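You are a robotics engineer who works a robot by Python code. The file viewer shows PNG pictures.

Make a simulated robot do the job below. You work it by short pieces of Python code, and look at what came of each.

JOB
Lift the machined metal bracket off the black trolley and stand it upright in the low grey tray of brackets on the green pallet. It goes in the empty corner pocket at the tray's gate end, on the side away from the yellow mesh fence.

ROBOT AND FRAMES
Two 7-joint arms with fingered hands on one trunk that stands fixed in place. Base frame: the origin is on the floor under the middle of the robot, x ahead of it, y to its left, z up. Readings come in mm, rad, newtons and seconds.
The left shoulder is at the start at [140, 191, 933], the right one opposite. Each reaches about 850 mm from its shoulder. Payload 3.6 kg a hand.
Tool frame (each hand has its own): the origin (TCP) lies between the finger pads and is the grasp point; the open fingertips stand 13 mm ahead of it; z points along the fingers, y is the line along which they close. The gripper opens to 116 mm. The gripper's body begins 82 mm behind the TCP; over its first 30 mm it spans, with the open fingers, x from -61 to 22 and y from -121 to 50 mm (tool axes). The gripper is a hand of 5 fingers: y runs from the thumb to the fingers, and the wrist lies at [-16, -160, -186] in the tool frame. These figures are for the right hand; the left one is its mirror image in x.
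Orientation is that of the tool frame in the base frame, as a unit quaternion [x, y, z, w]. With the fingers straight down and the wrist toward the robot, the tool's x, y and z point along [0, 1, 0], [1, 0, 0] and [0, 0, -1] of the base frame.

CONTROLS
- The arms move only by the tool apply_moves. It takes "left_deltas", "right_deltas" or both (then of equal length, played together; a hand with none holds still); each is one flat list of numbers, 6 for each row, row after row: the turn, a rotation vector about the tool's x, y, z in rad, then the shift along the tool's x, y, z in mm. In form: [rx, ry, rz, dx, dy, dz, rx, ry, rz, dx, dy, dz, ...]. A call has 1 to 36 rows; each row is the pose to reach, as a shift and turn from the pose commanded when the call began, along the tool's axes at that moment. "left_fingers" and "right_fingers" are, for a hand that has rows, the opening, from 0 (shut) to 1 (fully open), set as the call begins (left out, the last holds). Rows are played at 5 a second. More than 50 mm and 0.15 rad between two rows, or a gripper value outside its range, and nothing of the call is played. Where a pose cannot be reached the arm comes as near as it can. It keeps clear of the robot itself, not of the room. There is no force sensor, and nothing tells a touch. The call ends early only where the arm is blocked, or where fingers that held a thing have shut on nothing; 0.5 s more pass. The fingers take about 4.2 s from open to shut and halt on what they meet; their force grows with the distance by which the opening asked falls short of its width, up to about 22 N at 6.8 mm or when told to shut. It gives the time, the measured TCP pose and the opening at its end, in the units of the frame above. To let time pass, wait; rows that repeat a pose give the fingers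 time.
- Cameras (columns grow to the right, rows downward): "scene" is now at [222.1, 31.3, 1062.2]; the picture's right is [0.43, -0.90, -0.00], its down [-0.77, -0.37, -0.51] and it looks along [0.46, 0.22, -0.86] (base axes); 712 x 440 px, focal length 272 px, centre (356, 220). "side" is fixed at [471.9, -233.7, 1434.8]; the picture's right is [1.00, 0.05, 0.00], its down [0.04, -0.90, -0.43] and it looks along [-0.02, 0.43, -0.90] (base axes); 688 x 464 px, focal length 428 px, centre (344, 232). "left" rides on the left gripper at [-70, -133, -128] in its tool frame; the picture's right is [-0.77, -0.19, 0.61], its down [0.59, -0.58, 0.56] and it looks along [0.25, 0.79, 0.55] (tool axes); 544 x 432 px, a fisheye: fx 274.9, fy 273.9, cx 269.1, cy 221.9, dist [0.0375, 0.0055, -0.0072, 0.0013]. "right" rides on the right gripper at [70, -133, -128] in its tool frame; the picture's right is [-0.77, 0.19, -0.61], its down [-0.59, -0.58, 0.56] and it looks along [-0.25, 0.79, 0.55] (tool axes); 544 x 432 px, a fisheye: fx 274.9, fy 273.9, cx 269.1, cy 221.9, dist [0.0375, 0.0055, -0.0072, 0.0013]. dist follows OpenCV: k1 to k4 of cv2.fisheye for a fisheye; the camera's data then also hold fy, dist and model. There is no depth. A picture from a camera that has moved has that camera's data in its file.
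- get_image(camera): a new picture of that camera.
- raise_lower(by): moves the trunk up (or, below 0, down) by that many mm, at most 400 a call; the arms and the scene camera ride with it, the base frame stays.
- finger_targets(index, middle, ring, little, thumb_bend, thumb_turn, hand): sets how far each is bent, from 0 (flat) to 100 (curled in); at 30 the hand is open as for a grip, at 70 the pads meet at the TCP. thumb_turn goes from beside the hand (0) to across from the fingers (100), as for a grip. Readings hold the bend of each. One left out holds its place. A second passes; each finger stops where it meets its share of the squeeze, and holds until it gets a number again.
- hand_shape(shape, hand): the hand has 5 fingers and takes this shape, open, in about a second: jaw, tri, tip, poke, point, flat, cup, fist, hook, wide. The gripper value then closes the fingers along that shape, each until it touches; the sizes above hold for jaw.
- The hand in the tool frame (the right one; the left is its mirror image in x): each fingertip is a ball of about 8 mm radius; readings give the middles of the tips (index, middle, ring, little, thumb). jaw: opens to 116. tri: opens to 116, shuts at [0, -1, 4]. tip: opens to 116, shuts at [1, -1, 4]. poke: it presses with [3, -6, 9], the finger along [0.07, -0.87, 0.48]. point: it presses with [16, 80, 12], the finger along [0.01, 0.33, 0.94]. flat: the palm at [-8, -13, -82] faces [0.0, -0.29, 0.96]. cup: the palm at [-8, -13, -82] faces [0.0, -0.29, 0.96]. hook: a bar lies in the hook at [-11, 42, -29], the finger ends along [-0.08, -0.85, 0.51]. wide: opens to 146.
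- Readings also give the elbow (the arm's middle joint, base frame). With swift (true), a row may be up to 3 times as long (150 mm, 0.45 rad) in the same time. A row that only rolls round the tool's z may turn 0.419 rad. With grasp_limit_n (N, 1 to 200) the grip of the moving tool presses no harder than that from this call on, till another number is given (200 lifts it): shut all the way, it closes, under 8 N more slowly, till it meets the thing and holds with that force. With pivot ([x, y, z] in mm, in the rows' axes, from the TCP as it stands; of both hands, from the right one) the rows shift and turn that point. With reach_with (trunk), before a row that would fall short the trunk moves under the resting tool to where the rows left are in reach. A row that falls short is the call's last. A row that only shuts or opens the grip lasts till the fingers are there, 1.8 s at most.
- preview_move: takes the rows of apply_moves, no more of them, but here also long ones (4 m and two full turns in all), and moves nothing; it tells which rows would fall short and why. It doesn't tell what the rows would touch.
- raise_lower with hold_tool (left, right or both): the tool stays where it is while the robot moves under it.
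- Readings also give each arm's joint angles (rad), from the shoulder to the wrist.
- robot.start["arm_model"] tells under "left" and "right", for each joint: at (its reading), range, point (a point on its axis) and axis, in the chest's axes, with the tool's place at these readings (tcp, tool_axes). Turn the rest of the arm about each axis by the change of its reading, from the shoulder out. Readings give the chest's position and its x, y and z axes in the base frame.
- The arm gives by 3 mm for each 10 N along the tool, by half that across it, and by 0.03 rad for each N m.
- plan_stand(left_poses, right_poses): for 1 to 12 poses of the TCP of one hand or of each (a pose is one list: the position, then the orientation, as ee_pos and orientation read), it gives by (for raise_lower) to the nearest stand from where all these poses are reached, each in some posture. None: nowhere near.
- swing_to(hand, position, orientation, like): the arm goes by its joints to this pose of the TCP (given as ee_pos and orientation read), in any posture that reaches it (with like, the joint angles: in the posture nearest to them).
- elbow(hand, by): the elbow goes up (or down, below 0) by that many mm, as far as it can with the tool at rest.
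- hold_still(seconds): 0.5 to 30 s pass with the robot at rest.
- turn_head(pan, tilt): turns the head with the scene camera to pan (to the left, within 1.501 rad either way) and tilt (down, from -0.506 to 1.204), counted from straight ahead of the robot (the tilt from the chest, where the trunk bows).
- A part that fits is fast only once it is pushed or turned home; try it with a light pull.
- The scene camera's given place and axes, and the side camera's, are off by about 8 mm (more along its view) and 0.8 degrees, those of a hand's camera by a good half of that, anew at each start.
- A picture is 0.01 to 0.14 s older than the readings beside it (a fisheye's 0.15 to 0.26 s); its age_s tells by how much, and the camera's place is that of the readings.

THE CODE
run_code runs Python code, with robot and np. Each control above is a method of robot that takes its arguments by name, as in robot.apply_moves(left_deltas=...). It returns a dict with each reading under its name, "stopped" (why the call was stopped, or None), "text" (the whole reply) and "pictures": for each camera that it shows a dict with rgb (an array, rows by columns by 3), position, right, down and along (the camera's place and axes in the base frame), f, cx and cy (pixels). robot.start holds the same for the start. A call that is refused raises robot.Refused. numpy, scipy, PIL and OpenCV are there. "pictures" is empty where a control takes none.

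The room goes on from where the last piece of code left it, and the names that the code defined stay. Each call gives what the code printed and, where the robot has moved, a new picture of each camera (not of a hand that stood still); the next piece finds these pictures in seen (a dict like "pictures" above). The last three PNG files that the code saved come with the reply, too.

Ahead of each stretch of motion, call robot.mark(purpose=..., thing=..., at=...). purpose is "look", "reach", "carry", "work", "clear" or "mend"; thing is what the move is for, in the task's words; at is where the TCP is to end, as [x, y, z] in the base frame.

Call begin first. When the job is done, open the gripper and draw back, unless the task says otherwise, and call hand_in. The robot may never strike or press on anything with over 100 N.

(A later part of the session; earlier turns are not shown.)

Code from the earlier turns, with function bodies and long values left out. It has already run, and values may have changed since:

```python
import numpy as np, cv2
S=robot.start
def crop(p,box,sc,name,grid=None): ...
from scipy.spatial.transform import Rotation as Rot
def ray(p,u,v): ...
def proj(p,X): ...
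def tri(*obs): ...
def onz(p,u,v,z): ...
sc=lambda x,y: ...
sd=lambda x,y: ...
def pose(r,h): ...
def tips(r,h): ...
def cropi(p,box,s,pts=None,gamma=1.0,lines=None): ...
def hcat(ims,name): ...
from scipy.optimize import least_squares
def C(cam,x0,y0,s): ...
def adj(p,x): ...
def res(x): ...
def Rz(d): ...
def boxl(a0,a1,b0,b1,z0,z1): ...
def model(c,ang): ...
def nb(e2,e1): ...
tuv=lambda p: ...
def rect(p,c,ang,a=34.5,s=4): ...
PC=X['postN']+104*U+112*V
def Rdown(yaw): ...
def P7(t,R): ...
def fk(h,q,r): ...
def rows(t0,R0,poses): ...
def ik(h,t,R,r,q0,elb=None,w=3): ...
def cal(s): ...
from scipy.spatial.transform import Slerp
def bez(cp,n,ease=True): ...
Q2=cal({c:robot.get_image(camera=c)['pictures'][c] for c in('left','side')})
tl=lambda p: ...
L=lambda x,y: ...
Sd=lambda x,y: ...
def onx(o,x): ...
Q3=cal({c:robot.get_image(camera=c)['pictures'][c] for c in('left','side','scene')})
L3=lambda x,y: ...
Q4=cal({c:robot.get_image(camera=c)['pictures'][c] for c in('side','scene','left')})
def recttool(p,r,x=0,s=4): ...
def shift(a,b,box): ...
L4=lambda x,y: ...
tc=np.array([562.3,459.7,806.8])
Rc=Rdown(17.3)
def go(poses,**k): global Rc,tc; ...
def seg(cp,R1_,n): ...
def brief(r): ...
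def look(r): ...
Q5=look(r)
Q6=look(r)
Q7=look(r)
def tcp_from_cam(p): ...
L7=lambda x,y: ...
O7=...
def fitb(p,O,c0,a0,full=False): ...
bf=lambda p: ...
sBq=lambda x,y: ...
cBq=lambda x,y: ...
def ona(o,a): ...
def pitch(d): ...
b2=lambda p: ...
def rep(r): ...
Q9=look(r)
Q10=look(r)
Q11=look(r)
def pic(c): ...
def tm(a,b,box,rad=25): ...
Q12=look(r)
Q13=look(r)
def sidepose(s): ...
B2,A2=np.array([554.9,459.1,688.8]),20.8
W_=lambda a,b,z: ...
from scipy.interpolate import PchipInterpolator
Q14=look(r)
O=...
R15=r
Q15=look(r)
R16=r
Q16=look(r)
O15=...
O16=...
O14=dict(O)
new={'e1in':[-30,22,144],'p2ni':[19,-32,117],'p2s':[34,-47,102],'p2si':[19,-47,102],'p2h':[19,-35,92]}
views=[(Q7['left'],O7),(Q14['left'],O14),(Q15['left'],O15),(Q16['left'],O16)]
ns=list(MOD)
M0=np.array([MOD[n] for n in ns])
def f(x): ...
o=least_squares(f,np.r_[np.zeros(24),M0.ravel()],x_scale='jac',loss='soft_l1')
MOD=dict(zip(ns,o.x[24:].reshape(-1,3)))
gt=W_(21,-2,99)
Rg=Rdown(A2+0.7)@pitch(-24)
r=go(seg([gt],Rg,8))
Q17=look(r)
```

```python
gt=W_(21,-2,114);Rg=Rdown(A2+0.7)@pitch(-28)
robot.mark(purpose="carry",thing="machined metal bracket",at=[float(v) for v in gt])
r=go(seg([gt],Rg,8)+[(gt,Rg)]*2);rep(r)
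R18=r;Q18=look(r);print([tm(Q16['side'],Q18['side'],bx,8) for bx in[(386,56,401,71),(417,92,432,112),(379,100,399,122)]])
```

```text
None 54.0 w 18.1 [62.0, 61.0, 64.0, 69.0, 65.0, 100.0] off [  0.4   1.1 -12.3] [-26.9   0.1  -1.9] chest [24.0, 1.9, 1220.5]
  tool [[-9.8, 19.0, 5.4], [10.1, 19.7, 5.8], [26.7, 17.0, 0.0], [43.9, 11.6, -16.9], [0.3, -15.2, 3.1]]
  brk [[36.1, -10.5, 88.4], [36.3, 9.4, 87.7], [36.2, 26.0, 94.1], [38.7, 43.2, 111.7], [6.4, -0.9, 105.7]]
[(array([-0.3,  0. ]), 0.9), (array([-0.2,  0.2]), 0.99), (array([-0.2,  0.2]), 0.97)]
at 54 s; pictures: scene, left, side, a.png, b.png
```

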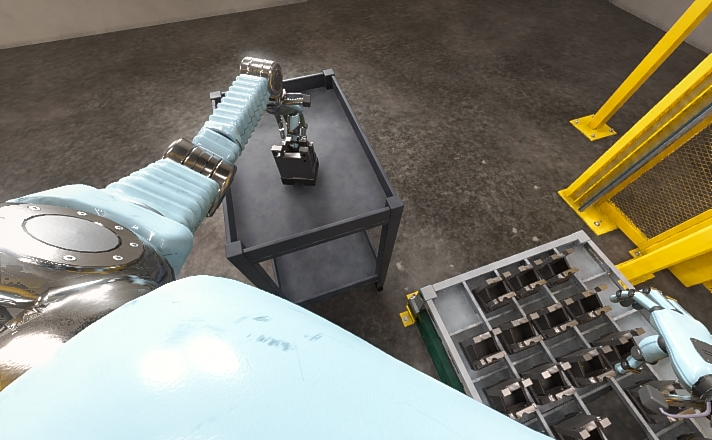

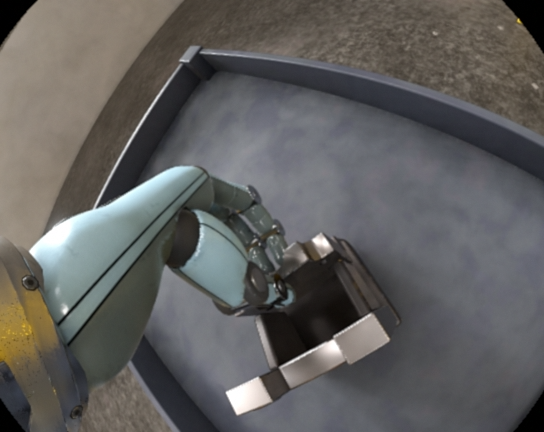

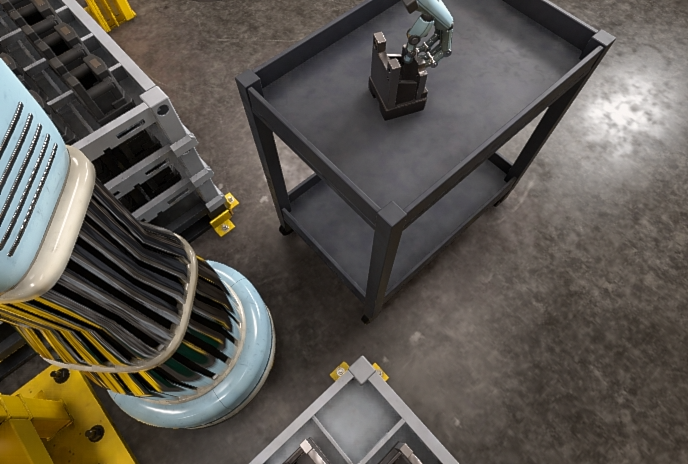

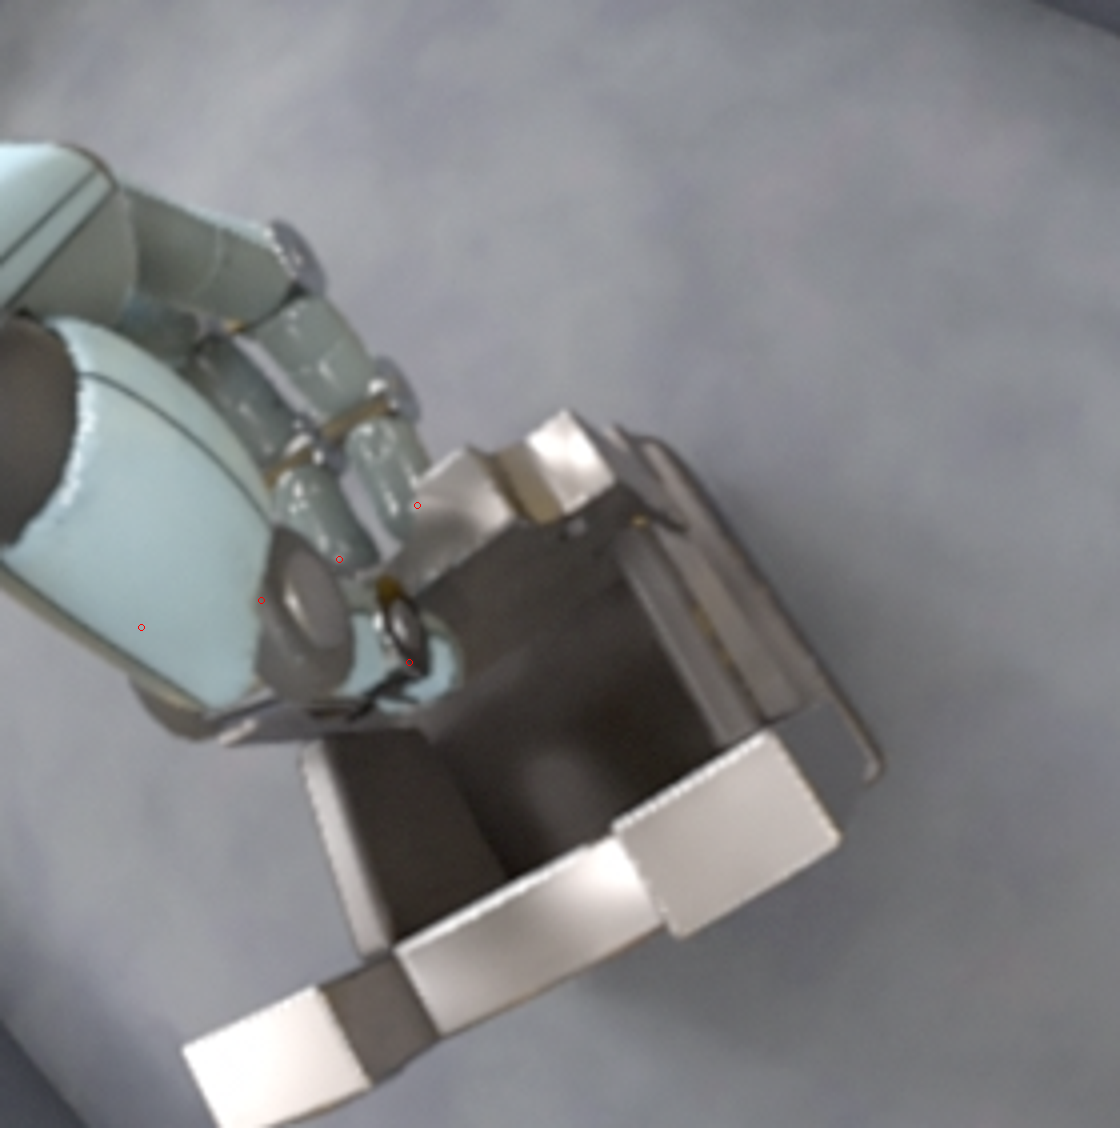

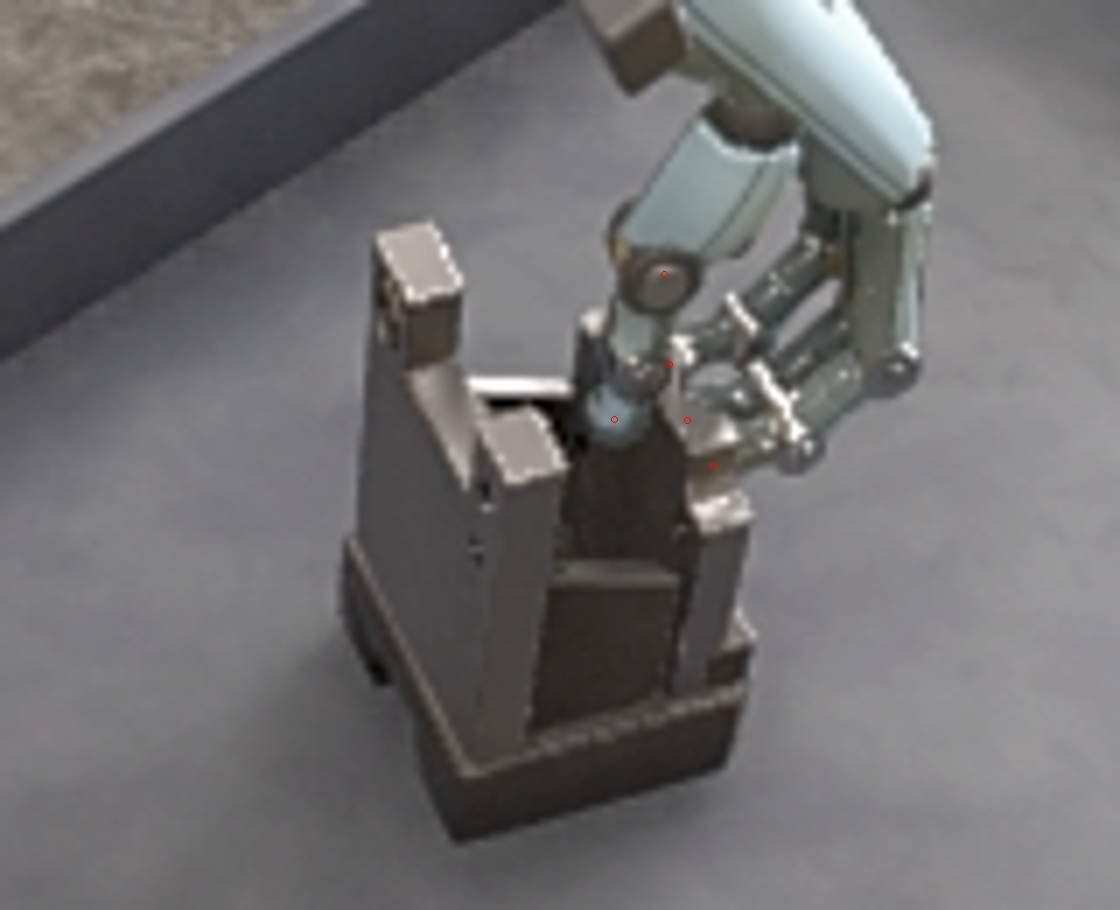

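```python
def camdelta(a,b):
    A=cv2.cvtColor(a['rgb'],cv2.COLOR_RGB2GRAY).astype(np.float32);B=cv2.cvtColor(b['rgb'],cv2.COLOR_RGB2GRAY).astype(np.float32)
    feats=[((235,247),747),((393,203),747),((328,75),747),((592,127),0),((572,195),20),((410,315),0),((428,292),297),((582,236),297),((500,290),390),((550,268),390),((485,345),390),((515,400),390),((590,420),390)]
    Xs=[];uv=[]
    for (u,v),z in feats:
        try:
            c,d=shift(a,b,(u-11,v-11,u+11,v+11))
            if c>.93: Xs.append(onz(a,u,v,z));uv.append(proj(a,Xs[-1])[0]+d)
        except Exception: pass
    def f(x):
        Rr=Rot.from_rotvec([x[0]/1000,x[1]/1000,x[2]/1000]).as_matrix()
        return np.r_[(proj(a,(np.array(Xs)-x[3:6])@Rr)-uv).ravel()/.05,x[3:6]/2]
    o=least_squares(f,np.zeros(6),loss='soft_l1');return o.x.round(2).tolist(),len(Xs),round(o.cost,1)
for n,q,note in[('2',Q2,'free'),('3',Q3,'grip1'),('4',Q4,'free'),('5',Q5,'lat4.5'),('6',Q6,'sag18'),('7',Q7,'free'),('9',Q9,'lat5.6 up3'),('10',Q10,'lat-2.5'),('11',Q11,'lat2.5'),('12',Q12,'free'),('13',Q13,'free'),('14',Q14,'free'),('15',Q15,'lat3'),('16',Q16,'sag11'),('17',Q17,'sag7.6'),('18',Q18,'sag12.3')]:
    print(n,note,camdelta(Q2['scene'],q['scene']))
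```

```text
2 free ([0.0, 0.0, 0.0, 0.0, 0.0, 0.0], 13, np.float64(0.0))
3 grip1 ([0.51, -0.86, 0.72, -0.11, 0.02, 0.07], 13, np.float64(6.0))
4 free ([0.18, -0.04, -0.49, -0.03, -0.02, 0.4], 13, np.float64(9.1))
5 lat4.5 ([-0.45, 0.92, 0.05, -0.13, -0.05, 0.11], 13, np.float64(4.6))
6 sag18 ([-1.46, 2.54, -0.2, -0.33, -0.2, -0.12], 13, np.float64(5.9))
7 free ([0.67, -0.26, -0.12, 0.23, 0.07, 0.36], 13, np.float64(6.1))
9 lat5.6 up3 ([-0.29, 1.25, -0.12, -0.13, -0.06, 0.08], 13, np.float64(4.2))
10 lat-2.5 ([0.75, -1.62, 1.04, 0.07, 0.06, 0.1], 13, np.float64(9.9))
11 lat2.5 ([-0.35, 0.98, -0.16, -0.09, -0.03, 0.02], 13, np.float64(3.8))
12 free ([0.05, -0.04, 1.07, -0.22, -0.05, 0.32], 13, np.float64(5.2))
13 free ([0.39, 0.06, -0.34, 0.04, -0.02, 0.13], 13, np.float64(5.4))
14 free ([0.08, -0.11, -0.02, 0.02, 0.03, -0.03], 13, np.float64(2.1))
15 lat3 ([-0.51, 1.08, -0.58, 0.03, -0.02, -0.01], 13, np.float64(4.9))
16 sag11 ([-1.47, 1.97, 0.31, -0.3, -0.08, 0.02], 13, np.float64(5.7))
17 sag7.6 ([-1.04, 1.15, -0.02, -0.14, -0.07, -0.06], 13, np.float64(3.2))
18 sag12.3 ([-1.62, 2.24, -0.12, -0.2, -0.16, -0.06], 13, np.float64(1.8))
at 54 s; pictures: none, as the robot has not moved
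```

```python
def hp(B,A,hand,off=(0,0,0),back=0):
    p,roll,pit=GR[hand]
    R=Rz(A)@Rot.from_euler('x',-roll,degrees=True).as_matrix()@Rdown(0)@pitch(pit)
    return np.array(B,float)+Rz(A)@(np.array(p,float)+off)-back*R[:,2],R
GR={'left':([-38,37,119],28,0),'right':([26.5,-21,86],-18,0)}
print(hp([0,0,0],0,'left')[1]*100)
for y in(458,400,350,300,250):
  for A in(21,35):
    B=[551-(458-y)*.07,y,688.8]
    try: a=robot.plan_stand(left_poses=[P7(*hp(B,A,'left')),P7(*hp(B,A,'left',(0,0,100)))],right_poses=[P7(*hp(B,A,'right')),P7(*hp(B,A,'right',(0,0,100)))])['text']
    except Exception as ex:a=str(ex)
    q,e,pp=ik('right',*hp(B,A,'right'),R18,np.array([.6,0,-.6,1.2,0,-.8,-.5]),w=.3)
    print(y,A,a,q.round(2).tolist(),round(e,1),pp[3],pp[5])
print(robot.plan_stand(left_poses=[P7(*hp(PC,-45,'left'))],right_poses=[P7(*hp(PC,-45,'right'))])['text'])
for h in('left','right'):
    q,e,pp=ik(h,*hp(PC,-45,h),S,np.array(S[h+'_joint angles']));print(h,q.round(2).tolist(),round(e,1),pp[3],pp[5])
```

```text
[[  0.  100.    0. ]
 [ 88.3   0.  -46.9]
 [-46.9   0.  -88.3]]
458 21 by: None [1.31, -0.4, -1.57, 0.4, 0.46, -0.41, 1.62] 102.5 [ 266.9   10.8 1097.1] [409.7 231.4 975.9]
458 35 by: None [1.32, -0.4, -1.57, 0.33, 0.83, -0.24, 1.11] 107.9 [ 267.6   11.4 1099.1] [426.4 220.6 977.6]
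400 21 by: None [1.29, -0.4, -1.57, 0.33, 0.52, -0.38, 1.52] 58.8 [ 264.8    9.  1091.6] [422.5 215.8 964.5]
400 35 by: None [1.3, -0.4, -1.57, 0.24, 1.13, -0.21, 0.77] 66.5 [ 265.7    9.8 1094. ] [442.2 200.9 967.1]
350 21 by: -300.0 [1.26, -0.4, -1.57, 0.24, 0.64, -0.33, 1.38] 23.4 [ 262.9    7.5 1086.9] [437.  197.  954.4]
350 35 by: -300.0 [1.27, -0.37, -1.53, 0.19, 1.46, -0.2, 0.38] 34.0 [ 269.7    2.1 1089.3] [460.  176.2 957.9]
300 21 by: -300.0 [0.92, -0.4, -0.36, 0.53, -0.12, -0.49, 0.67] 0.0 [ 248.   -23.7 1036.6] [448.9 164.4 947. ]
300 35 by: -200.0 [1.22, -0.32, -1.3, 0.19, 1.54, -0.25, 0.03] 4.2 [ 280.3  -14.6 1084. ] [480.7 144.3 948.4]
250 21 by: -200.0 [0.66, -0.4, -0.18, 0.9, -0.1, -0.64, 0.29] 0.0 [206.4 -43.2 989.7] [445.4 114.4 947. ]
250 35 by: -100.0 [0.81, -0.3, -0.22, 0.74, 0.37, -0.64, -0.1] 0.0 [ 245.4  -60.4 1008.1] [480.9  96.4 947. ]
by: -400.0
left [0.62, 0.15, -0.57, 1.18, 1.05, -0.6, -0.42] 0.3 [236.  201.8 635.1] [455.1  42.  533.9]
right [0.18, -0.4, 0.44, 1.57, -0.6, -0.35, 0.78] 0.3 [ 91.5 -80.  642.9] [ 336.2 -168.4  516. ]
at 54 s; pictures: scene, side
```

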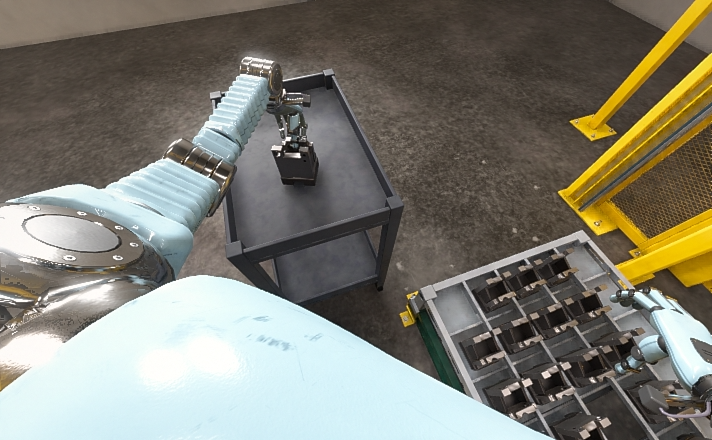

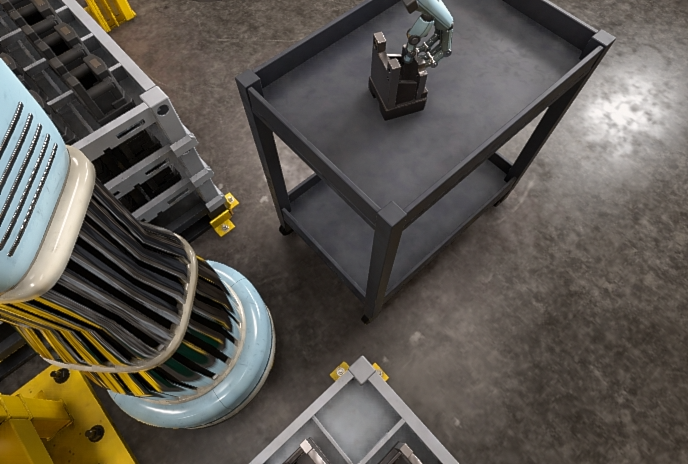

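```python
print(sidepose(Q18['side']))
B2,A2=np.array([551.1,458.2,688.8]),22.0
gt=W_(24.3,-2.5,74);Rg=Rdown(A2)@pitch(-13)
robot.mark(purpose="mend",thing="machined metal bracket",at=[float(v) for v in gt])
print(b2(tc))
k=np.array([b2(tc),[24.3,-2.5,103],[24.3,-2.5,74]]);pp=PchipInterpolator([0,4,10],k)(np.arange(1,11));pp[-2,2]=76;pp[-3,2]=81
sl=Slerp([0,1],Rot.from_matrix([Rc,Rg]))
r=go([(W_(*p),sl(min(1,(i+1)/8)).as_matrix()) for i,p in enumerate(pp)],left_fingers=0.28);rep(r)
if r['stopped'] is None and abs(r['left_ee_pos'][2]-tc[2])<3:
    r=go([(gt,Rg)]*9,left_fingers=0.0);rep(r)
R19=r;Q19=look(r);print(sidepose(Q19['side']),camdelta(Q2['scene'],Q19['scene']))
```

```text
[-6.2  2.8] 0.93
[-7.   0.5] 0.99
(array([550.9, 457.7, 688.8]), np.float64(21.82127339528583))
[ 24.8  -3.  114. ]
None 56.5 w 31.3 [59.0, 59.0, 59.0, 59.0, 60.0, 100.0] off [-2.6  1.3  1. ] [-15.8  -3.1  -7.7] chest [19.7, -0.4, 1220.4]
  tool [[-8.6, 23.6, 5.3], [10.4, 23.9, 5.1], [28.0, 25.4, -0.3], [43.3, 26.9, -16.0], [-1.1, -24.1, 3.2]]
  brk [[43.8, -9.7, 64.9], [43.9, 9.3, 65.0], [46.4, 27.0, 69.9], [51.0, 42.3, 84.9], [-2.5, -2.5, 76.9]]
None 58.8 w 12.4 [66.0, 66.0, 67.0, 70.0, 65.0, 100.0] off [ 2.1  1.  -1.8] [-17.9   1.4  -2.6] chest [22.2, -0.4, 1221.5]
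  tool [[-8.7, 12.9, 4.6], [9.4, 15.2, 4.2], [27.8, 13.1, 0.5], [42.9, 10.9, -16.0], [0.8, -15.2, 2.8]]
  brk [[38.0, -10.1, 65.0], [40.3, 8.0, 65.0], [39.0, 26.4, 69.0], [40.2, 41.4, 85.7], [10.9, -0.7, 72.6]]
[-6.2  2.8] 0.93
[-7.   0.5] 0.98
(array([550.9, 457.7, 688.8]), np.float64(21.82127339528583)) ([-0.24, 0.68, -0.55, -0.04, 0.0, 0.01], 13, np.float64(7.1))
at 59 s; pictures: scene, left, side, a.png, b.png
```

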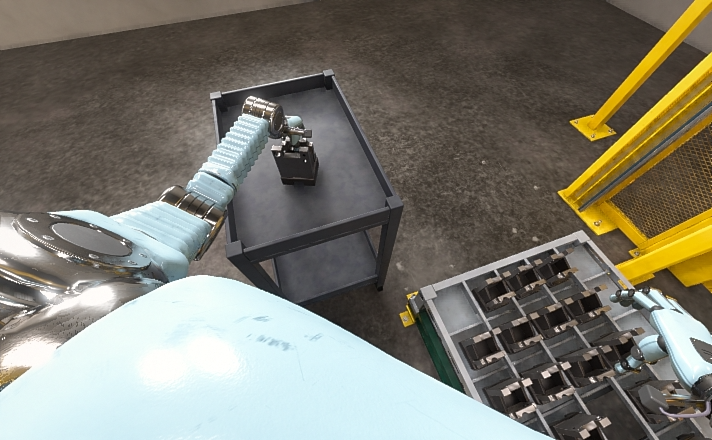

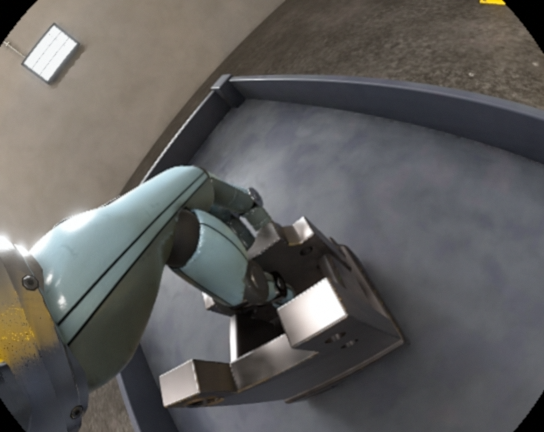

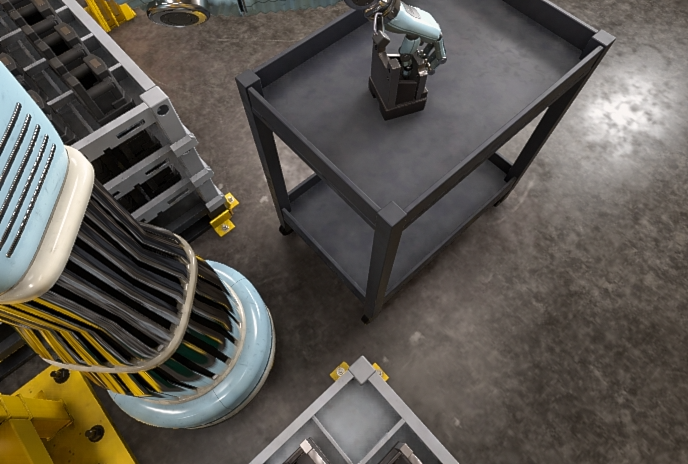

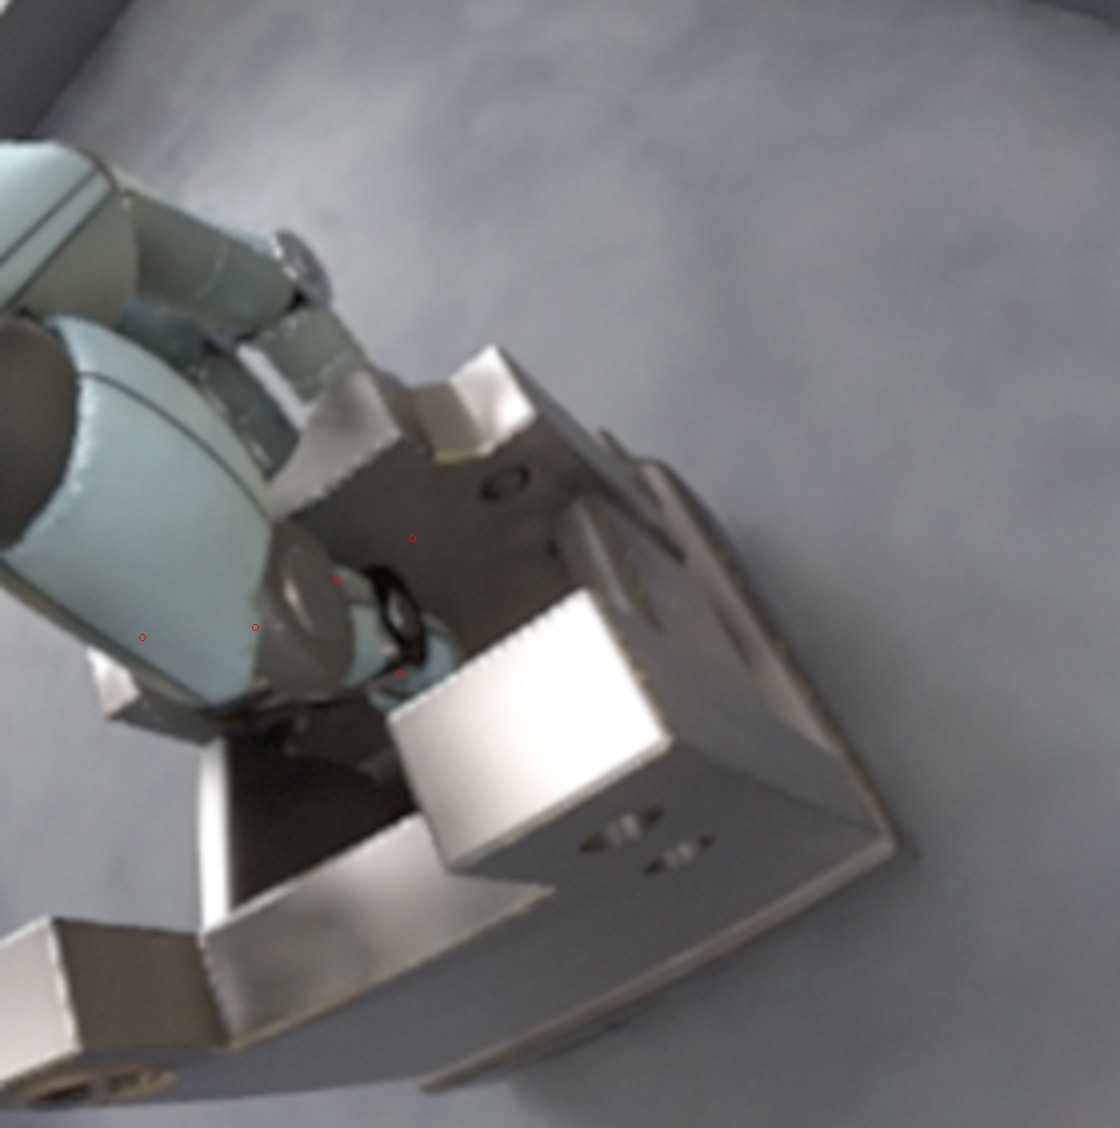

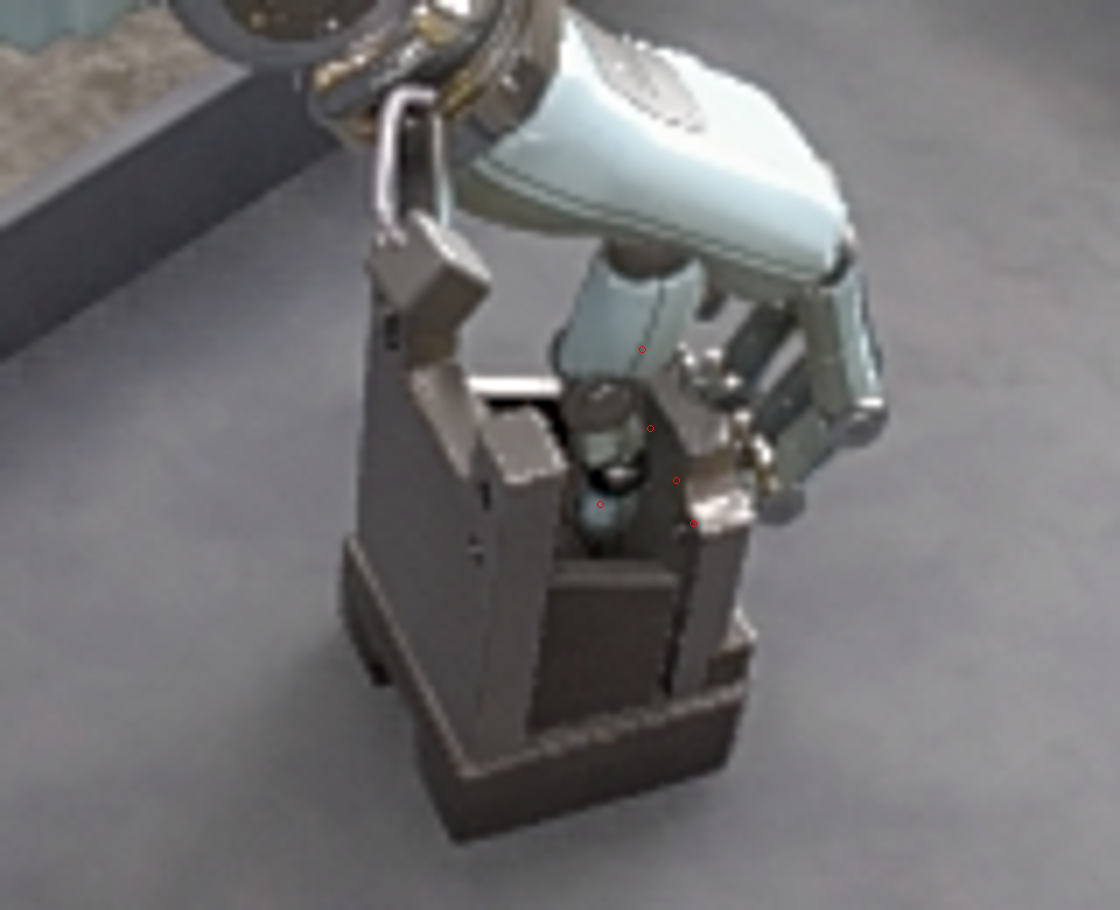

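```python
def gauge(r,q=None):
    x=camdelta(Q2['scene'],q or pic('scene'))[0];mx,my=x[0]-x[4]/1.38,x[1]+x[3]/1.38
    p=np.array(r['left_ee_pos'])/1000;e=Rz(A2)[:,0]
    Mt=np.array([[-p[2]*e[1],-p[1]],[p[2]*e[0],p[0]]]);d=Mt[:,1]
    return 'gauge',round(mx,2),round(my,2),'Fa,Fd',10*np.linalg.solve(Mt,[mx,my]),'pure',round(10*d@[mx,my]/(d@d),1)
SB=[(386,56,401,71),(417,92,432,112),(379,100,399,122)]
def sside(): 
    s=pic('side');return [tm(Q19['side'],s,bx,12) for bx in SB]
robot.mark(purpose="carry",thing="machined metal bracket",at=[float(v) for v in W_(24.5,-2,93)])
r=go(seg([W_(24.5,-2,81)],Rdown(A2)@pitch(-24),8));rep(r);print(gauge(r),sside())
r=go(seg([W_(24.5,-2,93)],Rdown(A2)@pitch(-27),6)+[(W_(24.5,-2,93),Rdown(A2)@pitch(-27))]*2);rep(r);print(gauge(r),sside())
R20=r;Q20=look(r)
```

```text
None 60.9 w 15.4 [65.0, 64.0, 66.0, 70.0, 65.0, 100.0] off [ 2.6  0.4 -5.7] [-47.3  -3.3  -0.5] chest [22.7, -0.0, 1221.5]
  tool [[-8.9, 15.8, 3.5], [9.2, 17.7, 5.0], [28.1, 14.0, -0.4], [42.9, 10.9, -16.0], [-1.2, -16.9, 3.1]]
  brk [[40.6, -10.5, 66.3], [41.7, 7.6, 64.2], [40.2, 26.5, 70.5], [43.0, 41.4, 86.1], [10.2, -2.8, 78.6]]
('gauge', -0.6, 1.23, 'Fa,Fd', array([13.9,  4.3]), 'pure', np.float64(18.0)) [(array([0., 0.]), 0.96), (array([0., 0.]), 1.0), (array([0., 0.]), 0.99)]
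None 62.6 w 18.7 [62.0, 61.0, 64.0, 70.0, 65.0, 100.0] off [ -0.3   0.4 -13.8] [-37.5   1.4  -0.9] chest [23.3, 1.9, 1221.0]
  tool [[-9.3, 18.9, 5.7], [10.0, 21.0, 5.6], [28.2, 16.9, -0.2], [42.9, 10.9, -16.0], [-1.3, -15.3, 2.9]]
  brk [[38.9, -10.8, 66.1], [40.9, 8.5, 65.3], [39.6, 26.6, 72.3], [40.8, 41.3, 89.2], [9.1, -2.9, 83.0]]
('gauge', -1.44, 2.13, 'Fa,Fd', array([ 9.8, 25. ]), 'pure', np.float64(34.7)) [(array([0., 0.]), 0.95), (array([0., 0.]), 1.0), (array([0., 0.]), 0.99)]
at 63 s; pictures: scene, left, side, a.png, b.png
```

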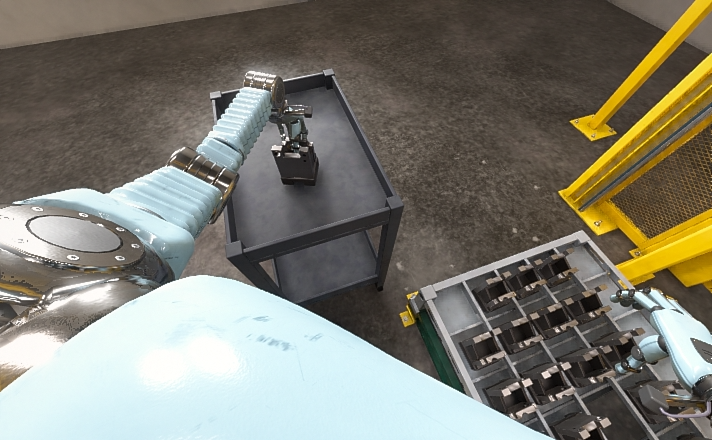

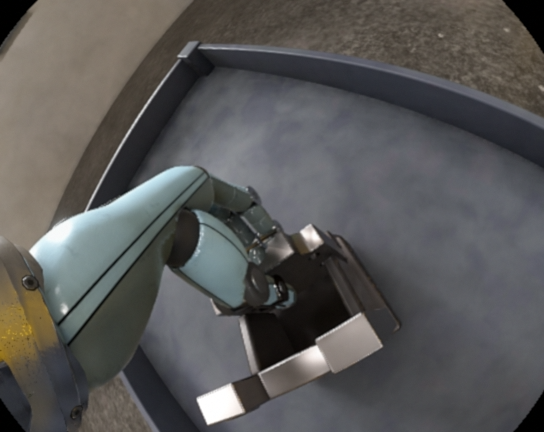

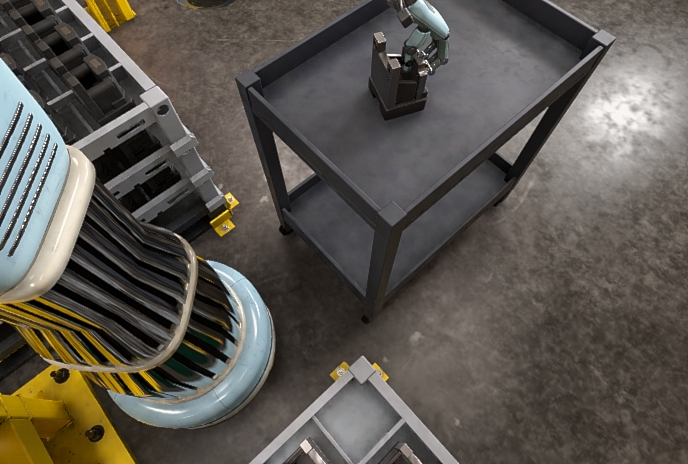

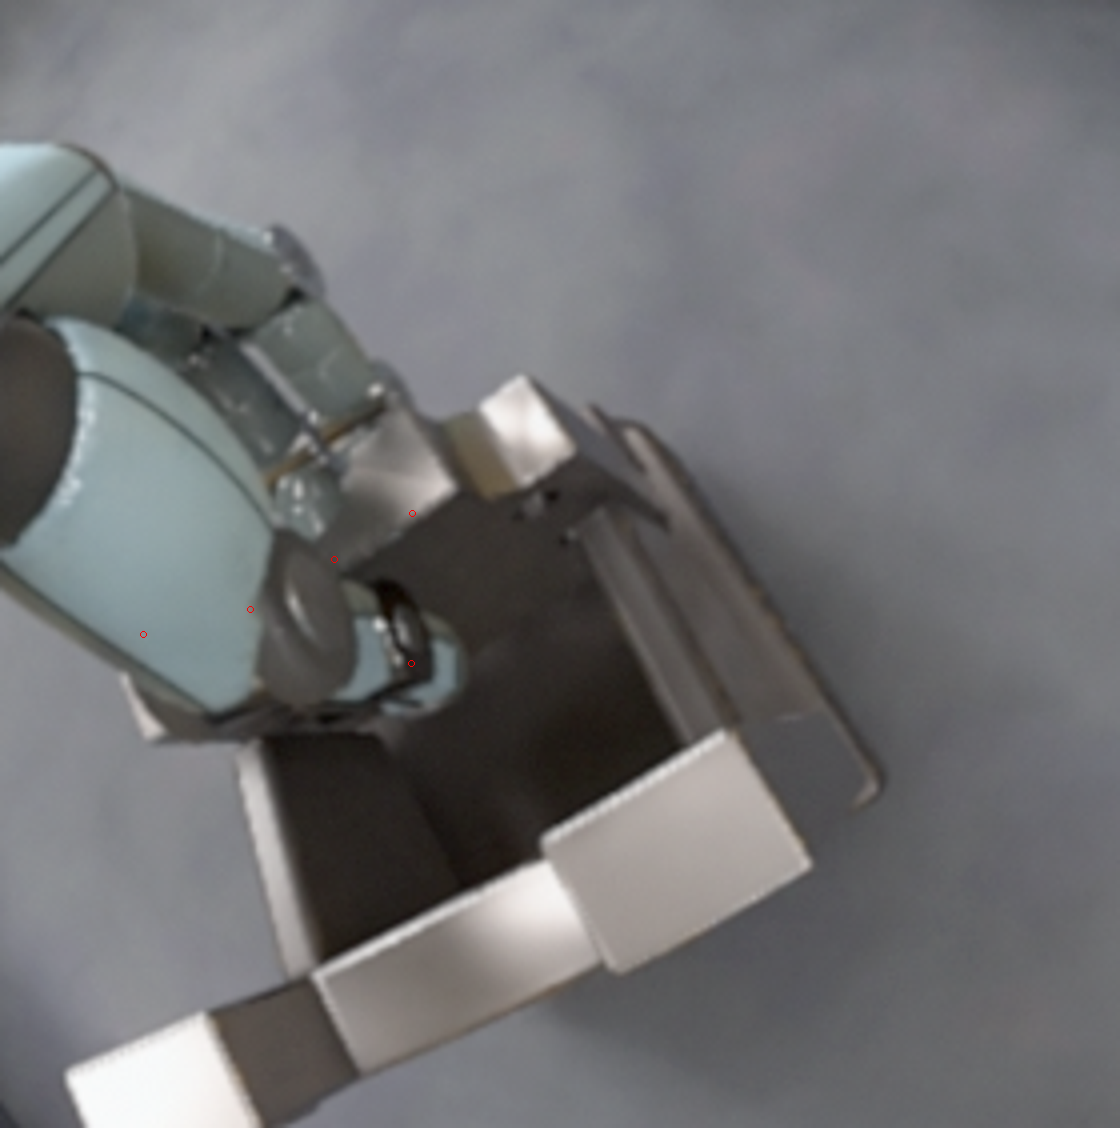

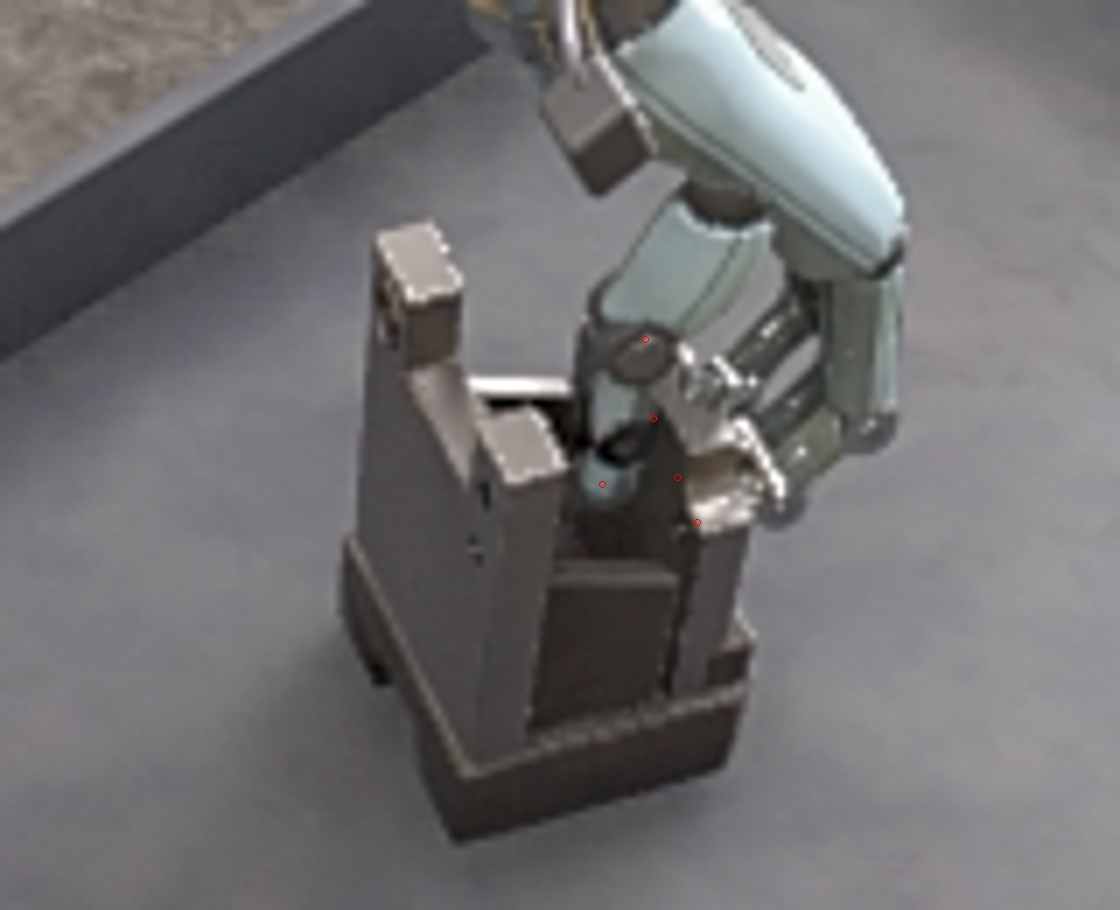

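```python
g_=(W_(24.5,-2,101),Rdown(A2)@pitch(-28))
robot.mark(purpose="carry",thing="machined metal bracket",at=[float(v) for v in g_[0]])
r=go(seg([g_[0]],g_[1],5)+[g_]*2);rep(r);print(gauge(r),sside())
R21=r;Q21=look(r)
```

```text
None 64.1 w 19.2 [61.0, 60.0, 64.0, 70.0, 65.0, 100.0] off [ -0.4   0.7 -14. ] [-41.3   0.2   1.6] chest [23.4, 1.9, 1221.0]
  tool [[-8.5, 20.2, 6.3], [10.4, 21.0, 6.9], [28.2, 16.9, -0.2], [42.9, 10.9, -16.0], [-1.3, -15.3, 2.9]]
  brk [[39.5, -9.8, 72.6], [40.0, 9.1, 71.7], [39.4, 26.9, 79.9], [40.9, 41.6, 96.7], [9.0, -2.6, 91.0]]
('gauge', -1.38, 2.17, 'Fa,Fd', array([12.8, 21.7]), 'pure', np.float64(34.5)) [(array([0., 0.]), 0.95), (array([0., 0.]), 1.0), (array([0., 0.]), 0.99)]
at 64 s; pictures: scene, left, side, a.png, b.png
```

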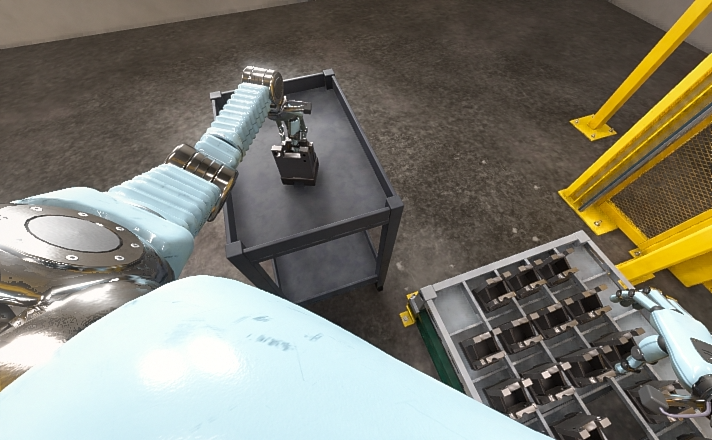

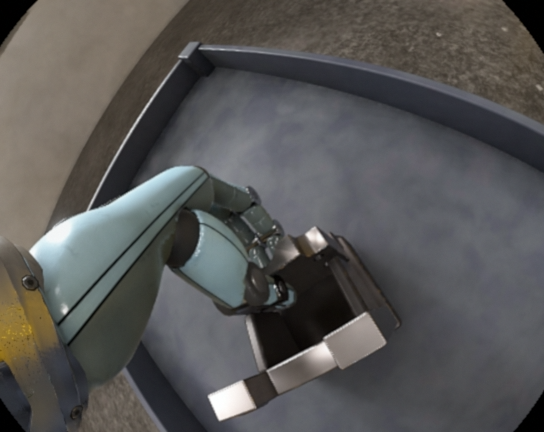

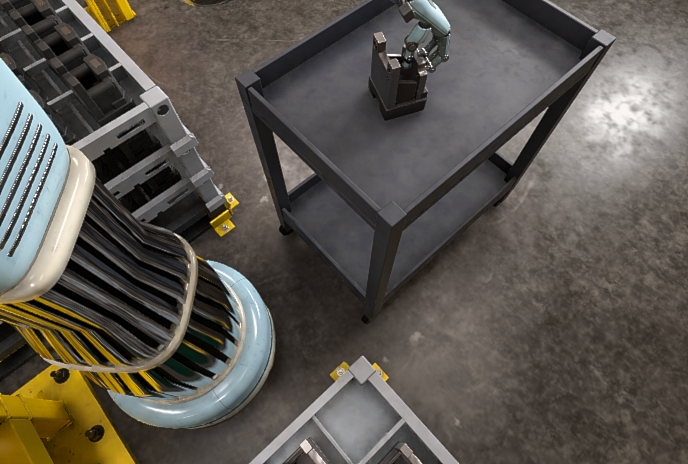

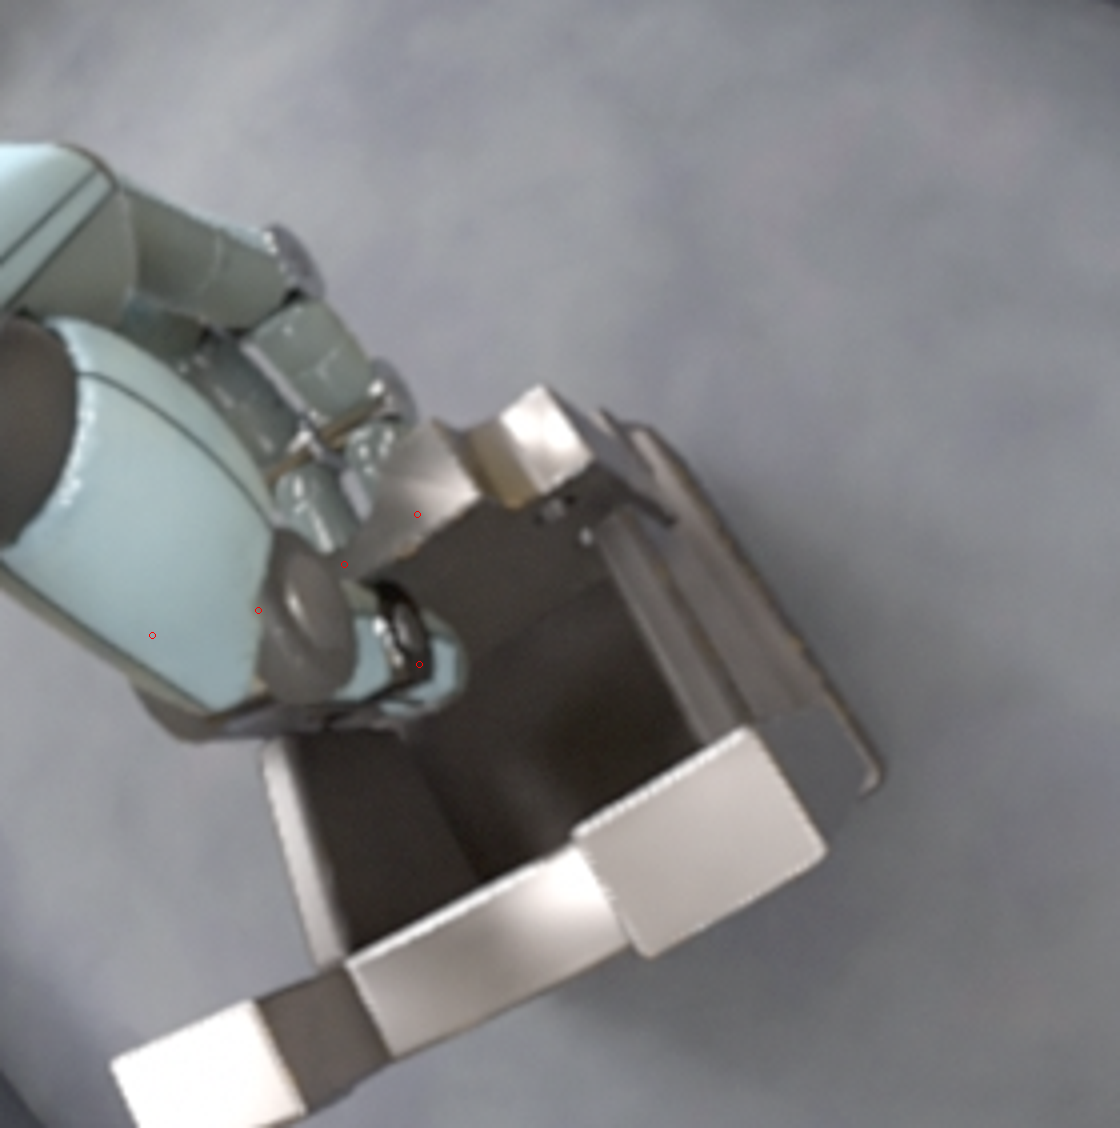

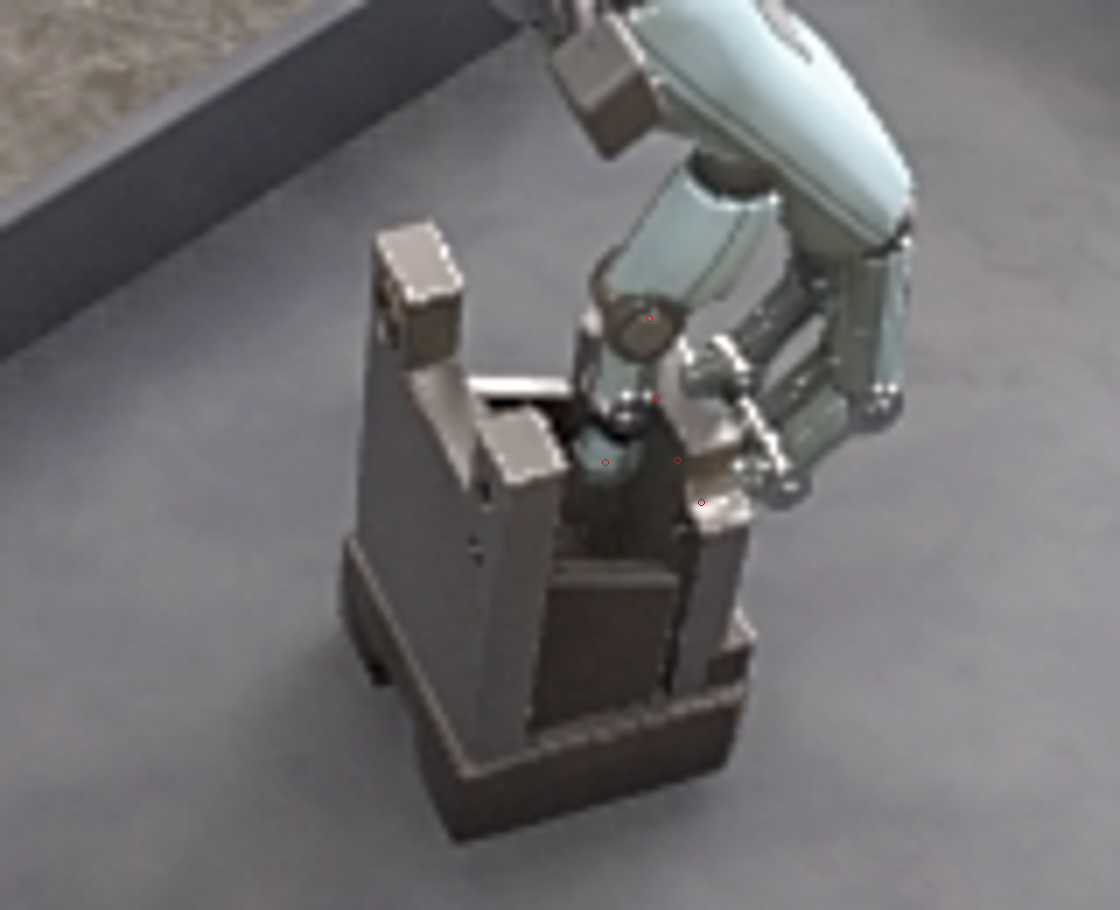

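```python
Bs=B2.copy();Be=np.array([538,255,688.8]);dirn=(Be-Bs)/np.linalg.norm(Be-Bs)
def gauge2(r):
    x=camdelta(Q2['scene'],pic('scene'));n=x[1];x=x[0];mx,my=x[0]-x[4]/1.38,x[1]+x[3]/1.38
    p=np.array(r['left_ee_pos'])/1000;e=-dirn
    return n,round(mx,2),round(my,2),'drag,down',10*np.linalg.solve([[-p[2]*e[1],-p[1]],[p[2]*e[0],p[0]]],[mx,my])
robot.mark(purpose="carry",thing="machined metal bracket",at=[float(v) for v in Bs+dirn*70+Rz(A2)@[25,-2,86]])
for s,z,pt_,n in((25,94,-20,7),(70,86,-16,7)):
    B2=Bs+dirn*s;g_=(W_(25,-2,z),Rdown(A2)@pitch(pt_))
    r=go(seg([g_[0]],g_[1],n));rep(r);print(gauge2(r),'along',(np.array(r['left_ee_pos'])-tc)@dirn)
    if r['stopped']:break
R22=r;Q22=look(r)
cropi(Q22['side'],(320,20,480,160),7,None,.7,model(B2,A2)).save('b.png')
```

```text
None 65.8 w 14.9 [64.0, 63.0, 65.0, 70.0, 65.0, 100.0] off [ 2.9  5.4 -6. ] [-19.2  -0.3  -4. ] chest [21.9, 1.6, 1221.0]
  tool [[-9.4, 16.0, 6.1], [10.0, 18.8, 5.7], [28.0, 16.1, 0.2], [42.9, 10.9, -16.0], [2.6, -14.8, 2.4]]
  brk [[41.1, -5.9, 77.0], [43.8, 13.5, 76.5], [43.0, 31.5, 82.6], [43.3, 46.4, 99.7], [13.1, 6.0, 90.5]]
(13, -1.41, 0.59, 'drag,down', array([12.8,  9.2])) along -6.168417133328367
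None 67.5 w 13.6 [65.0, 63.0, 65.0, 69.0, 65.0, 100.0] off [4.  7.1 1.8] [-15.5   3.4  -1.2] chest [22.2, 1.4, 1220.3]
  tool [[-7.7, 13.5, 5.6], [9.3, 17.4, 6.2], [28.0, 16.1, 0.2], [44.4, 12.0, -15.4], [1.4, -13.9, 2.3]]
  brk [[40.6, -2.5, 78.8], [44.2, 14.5, 77.3], [44.5, 33.2, 83.5], [44.6, 49.5, 99.7], [15.0, 6.5, 89.2]]
(13, -1.09, 0.16, 'drag,down', array([13.2,  1.7])) along -8.196453059843275
at 68 s; pictures: scene, left, side, a.png, b.png
```

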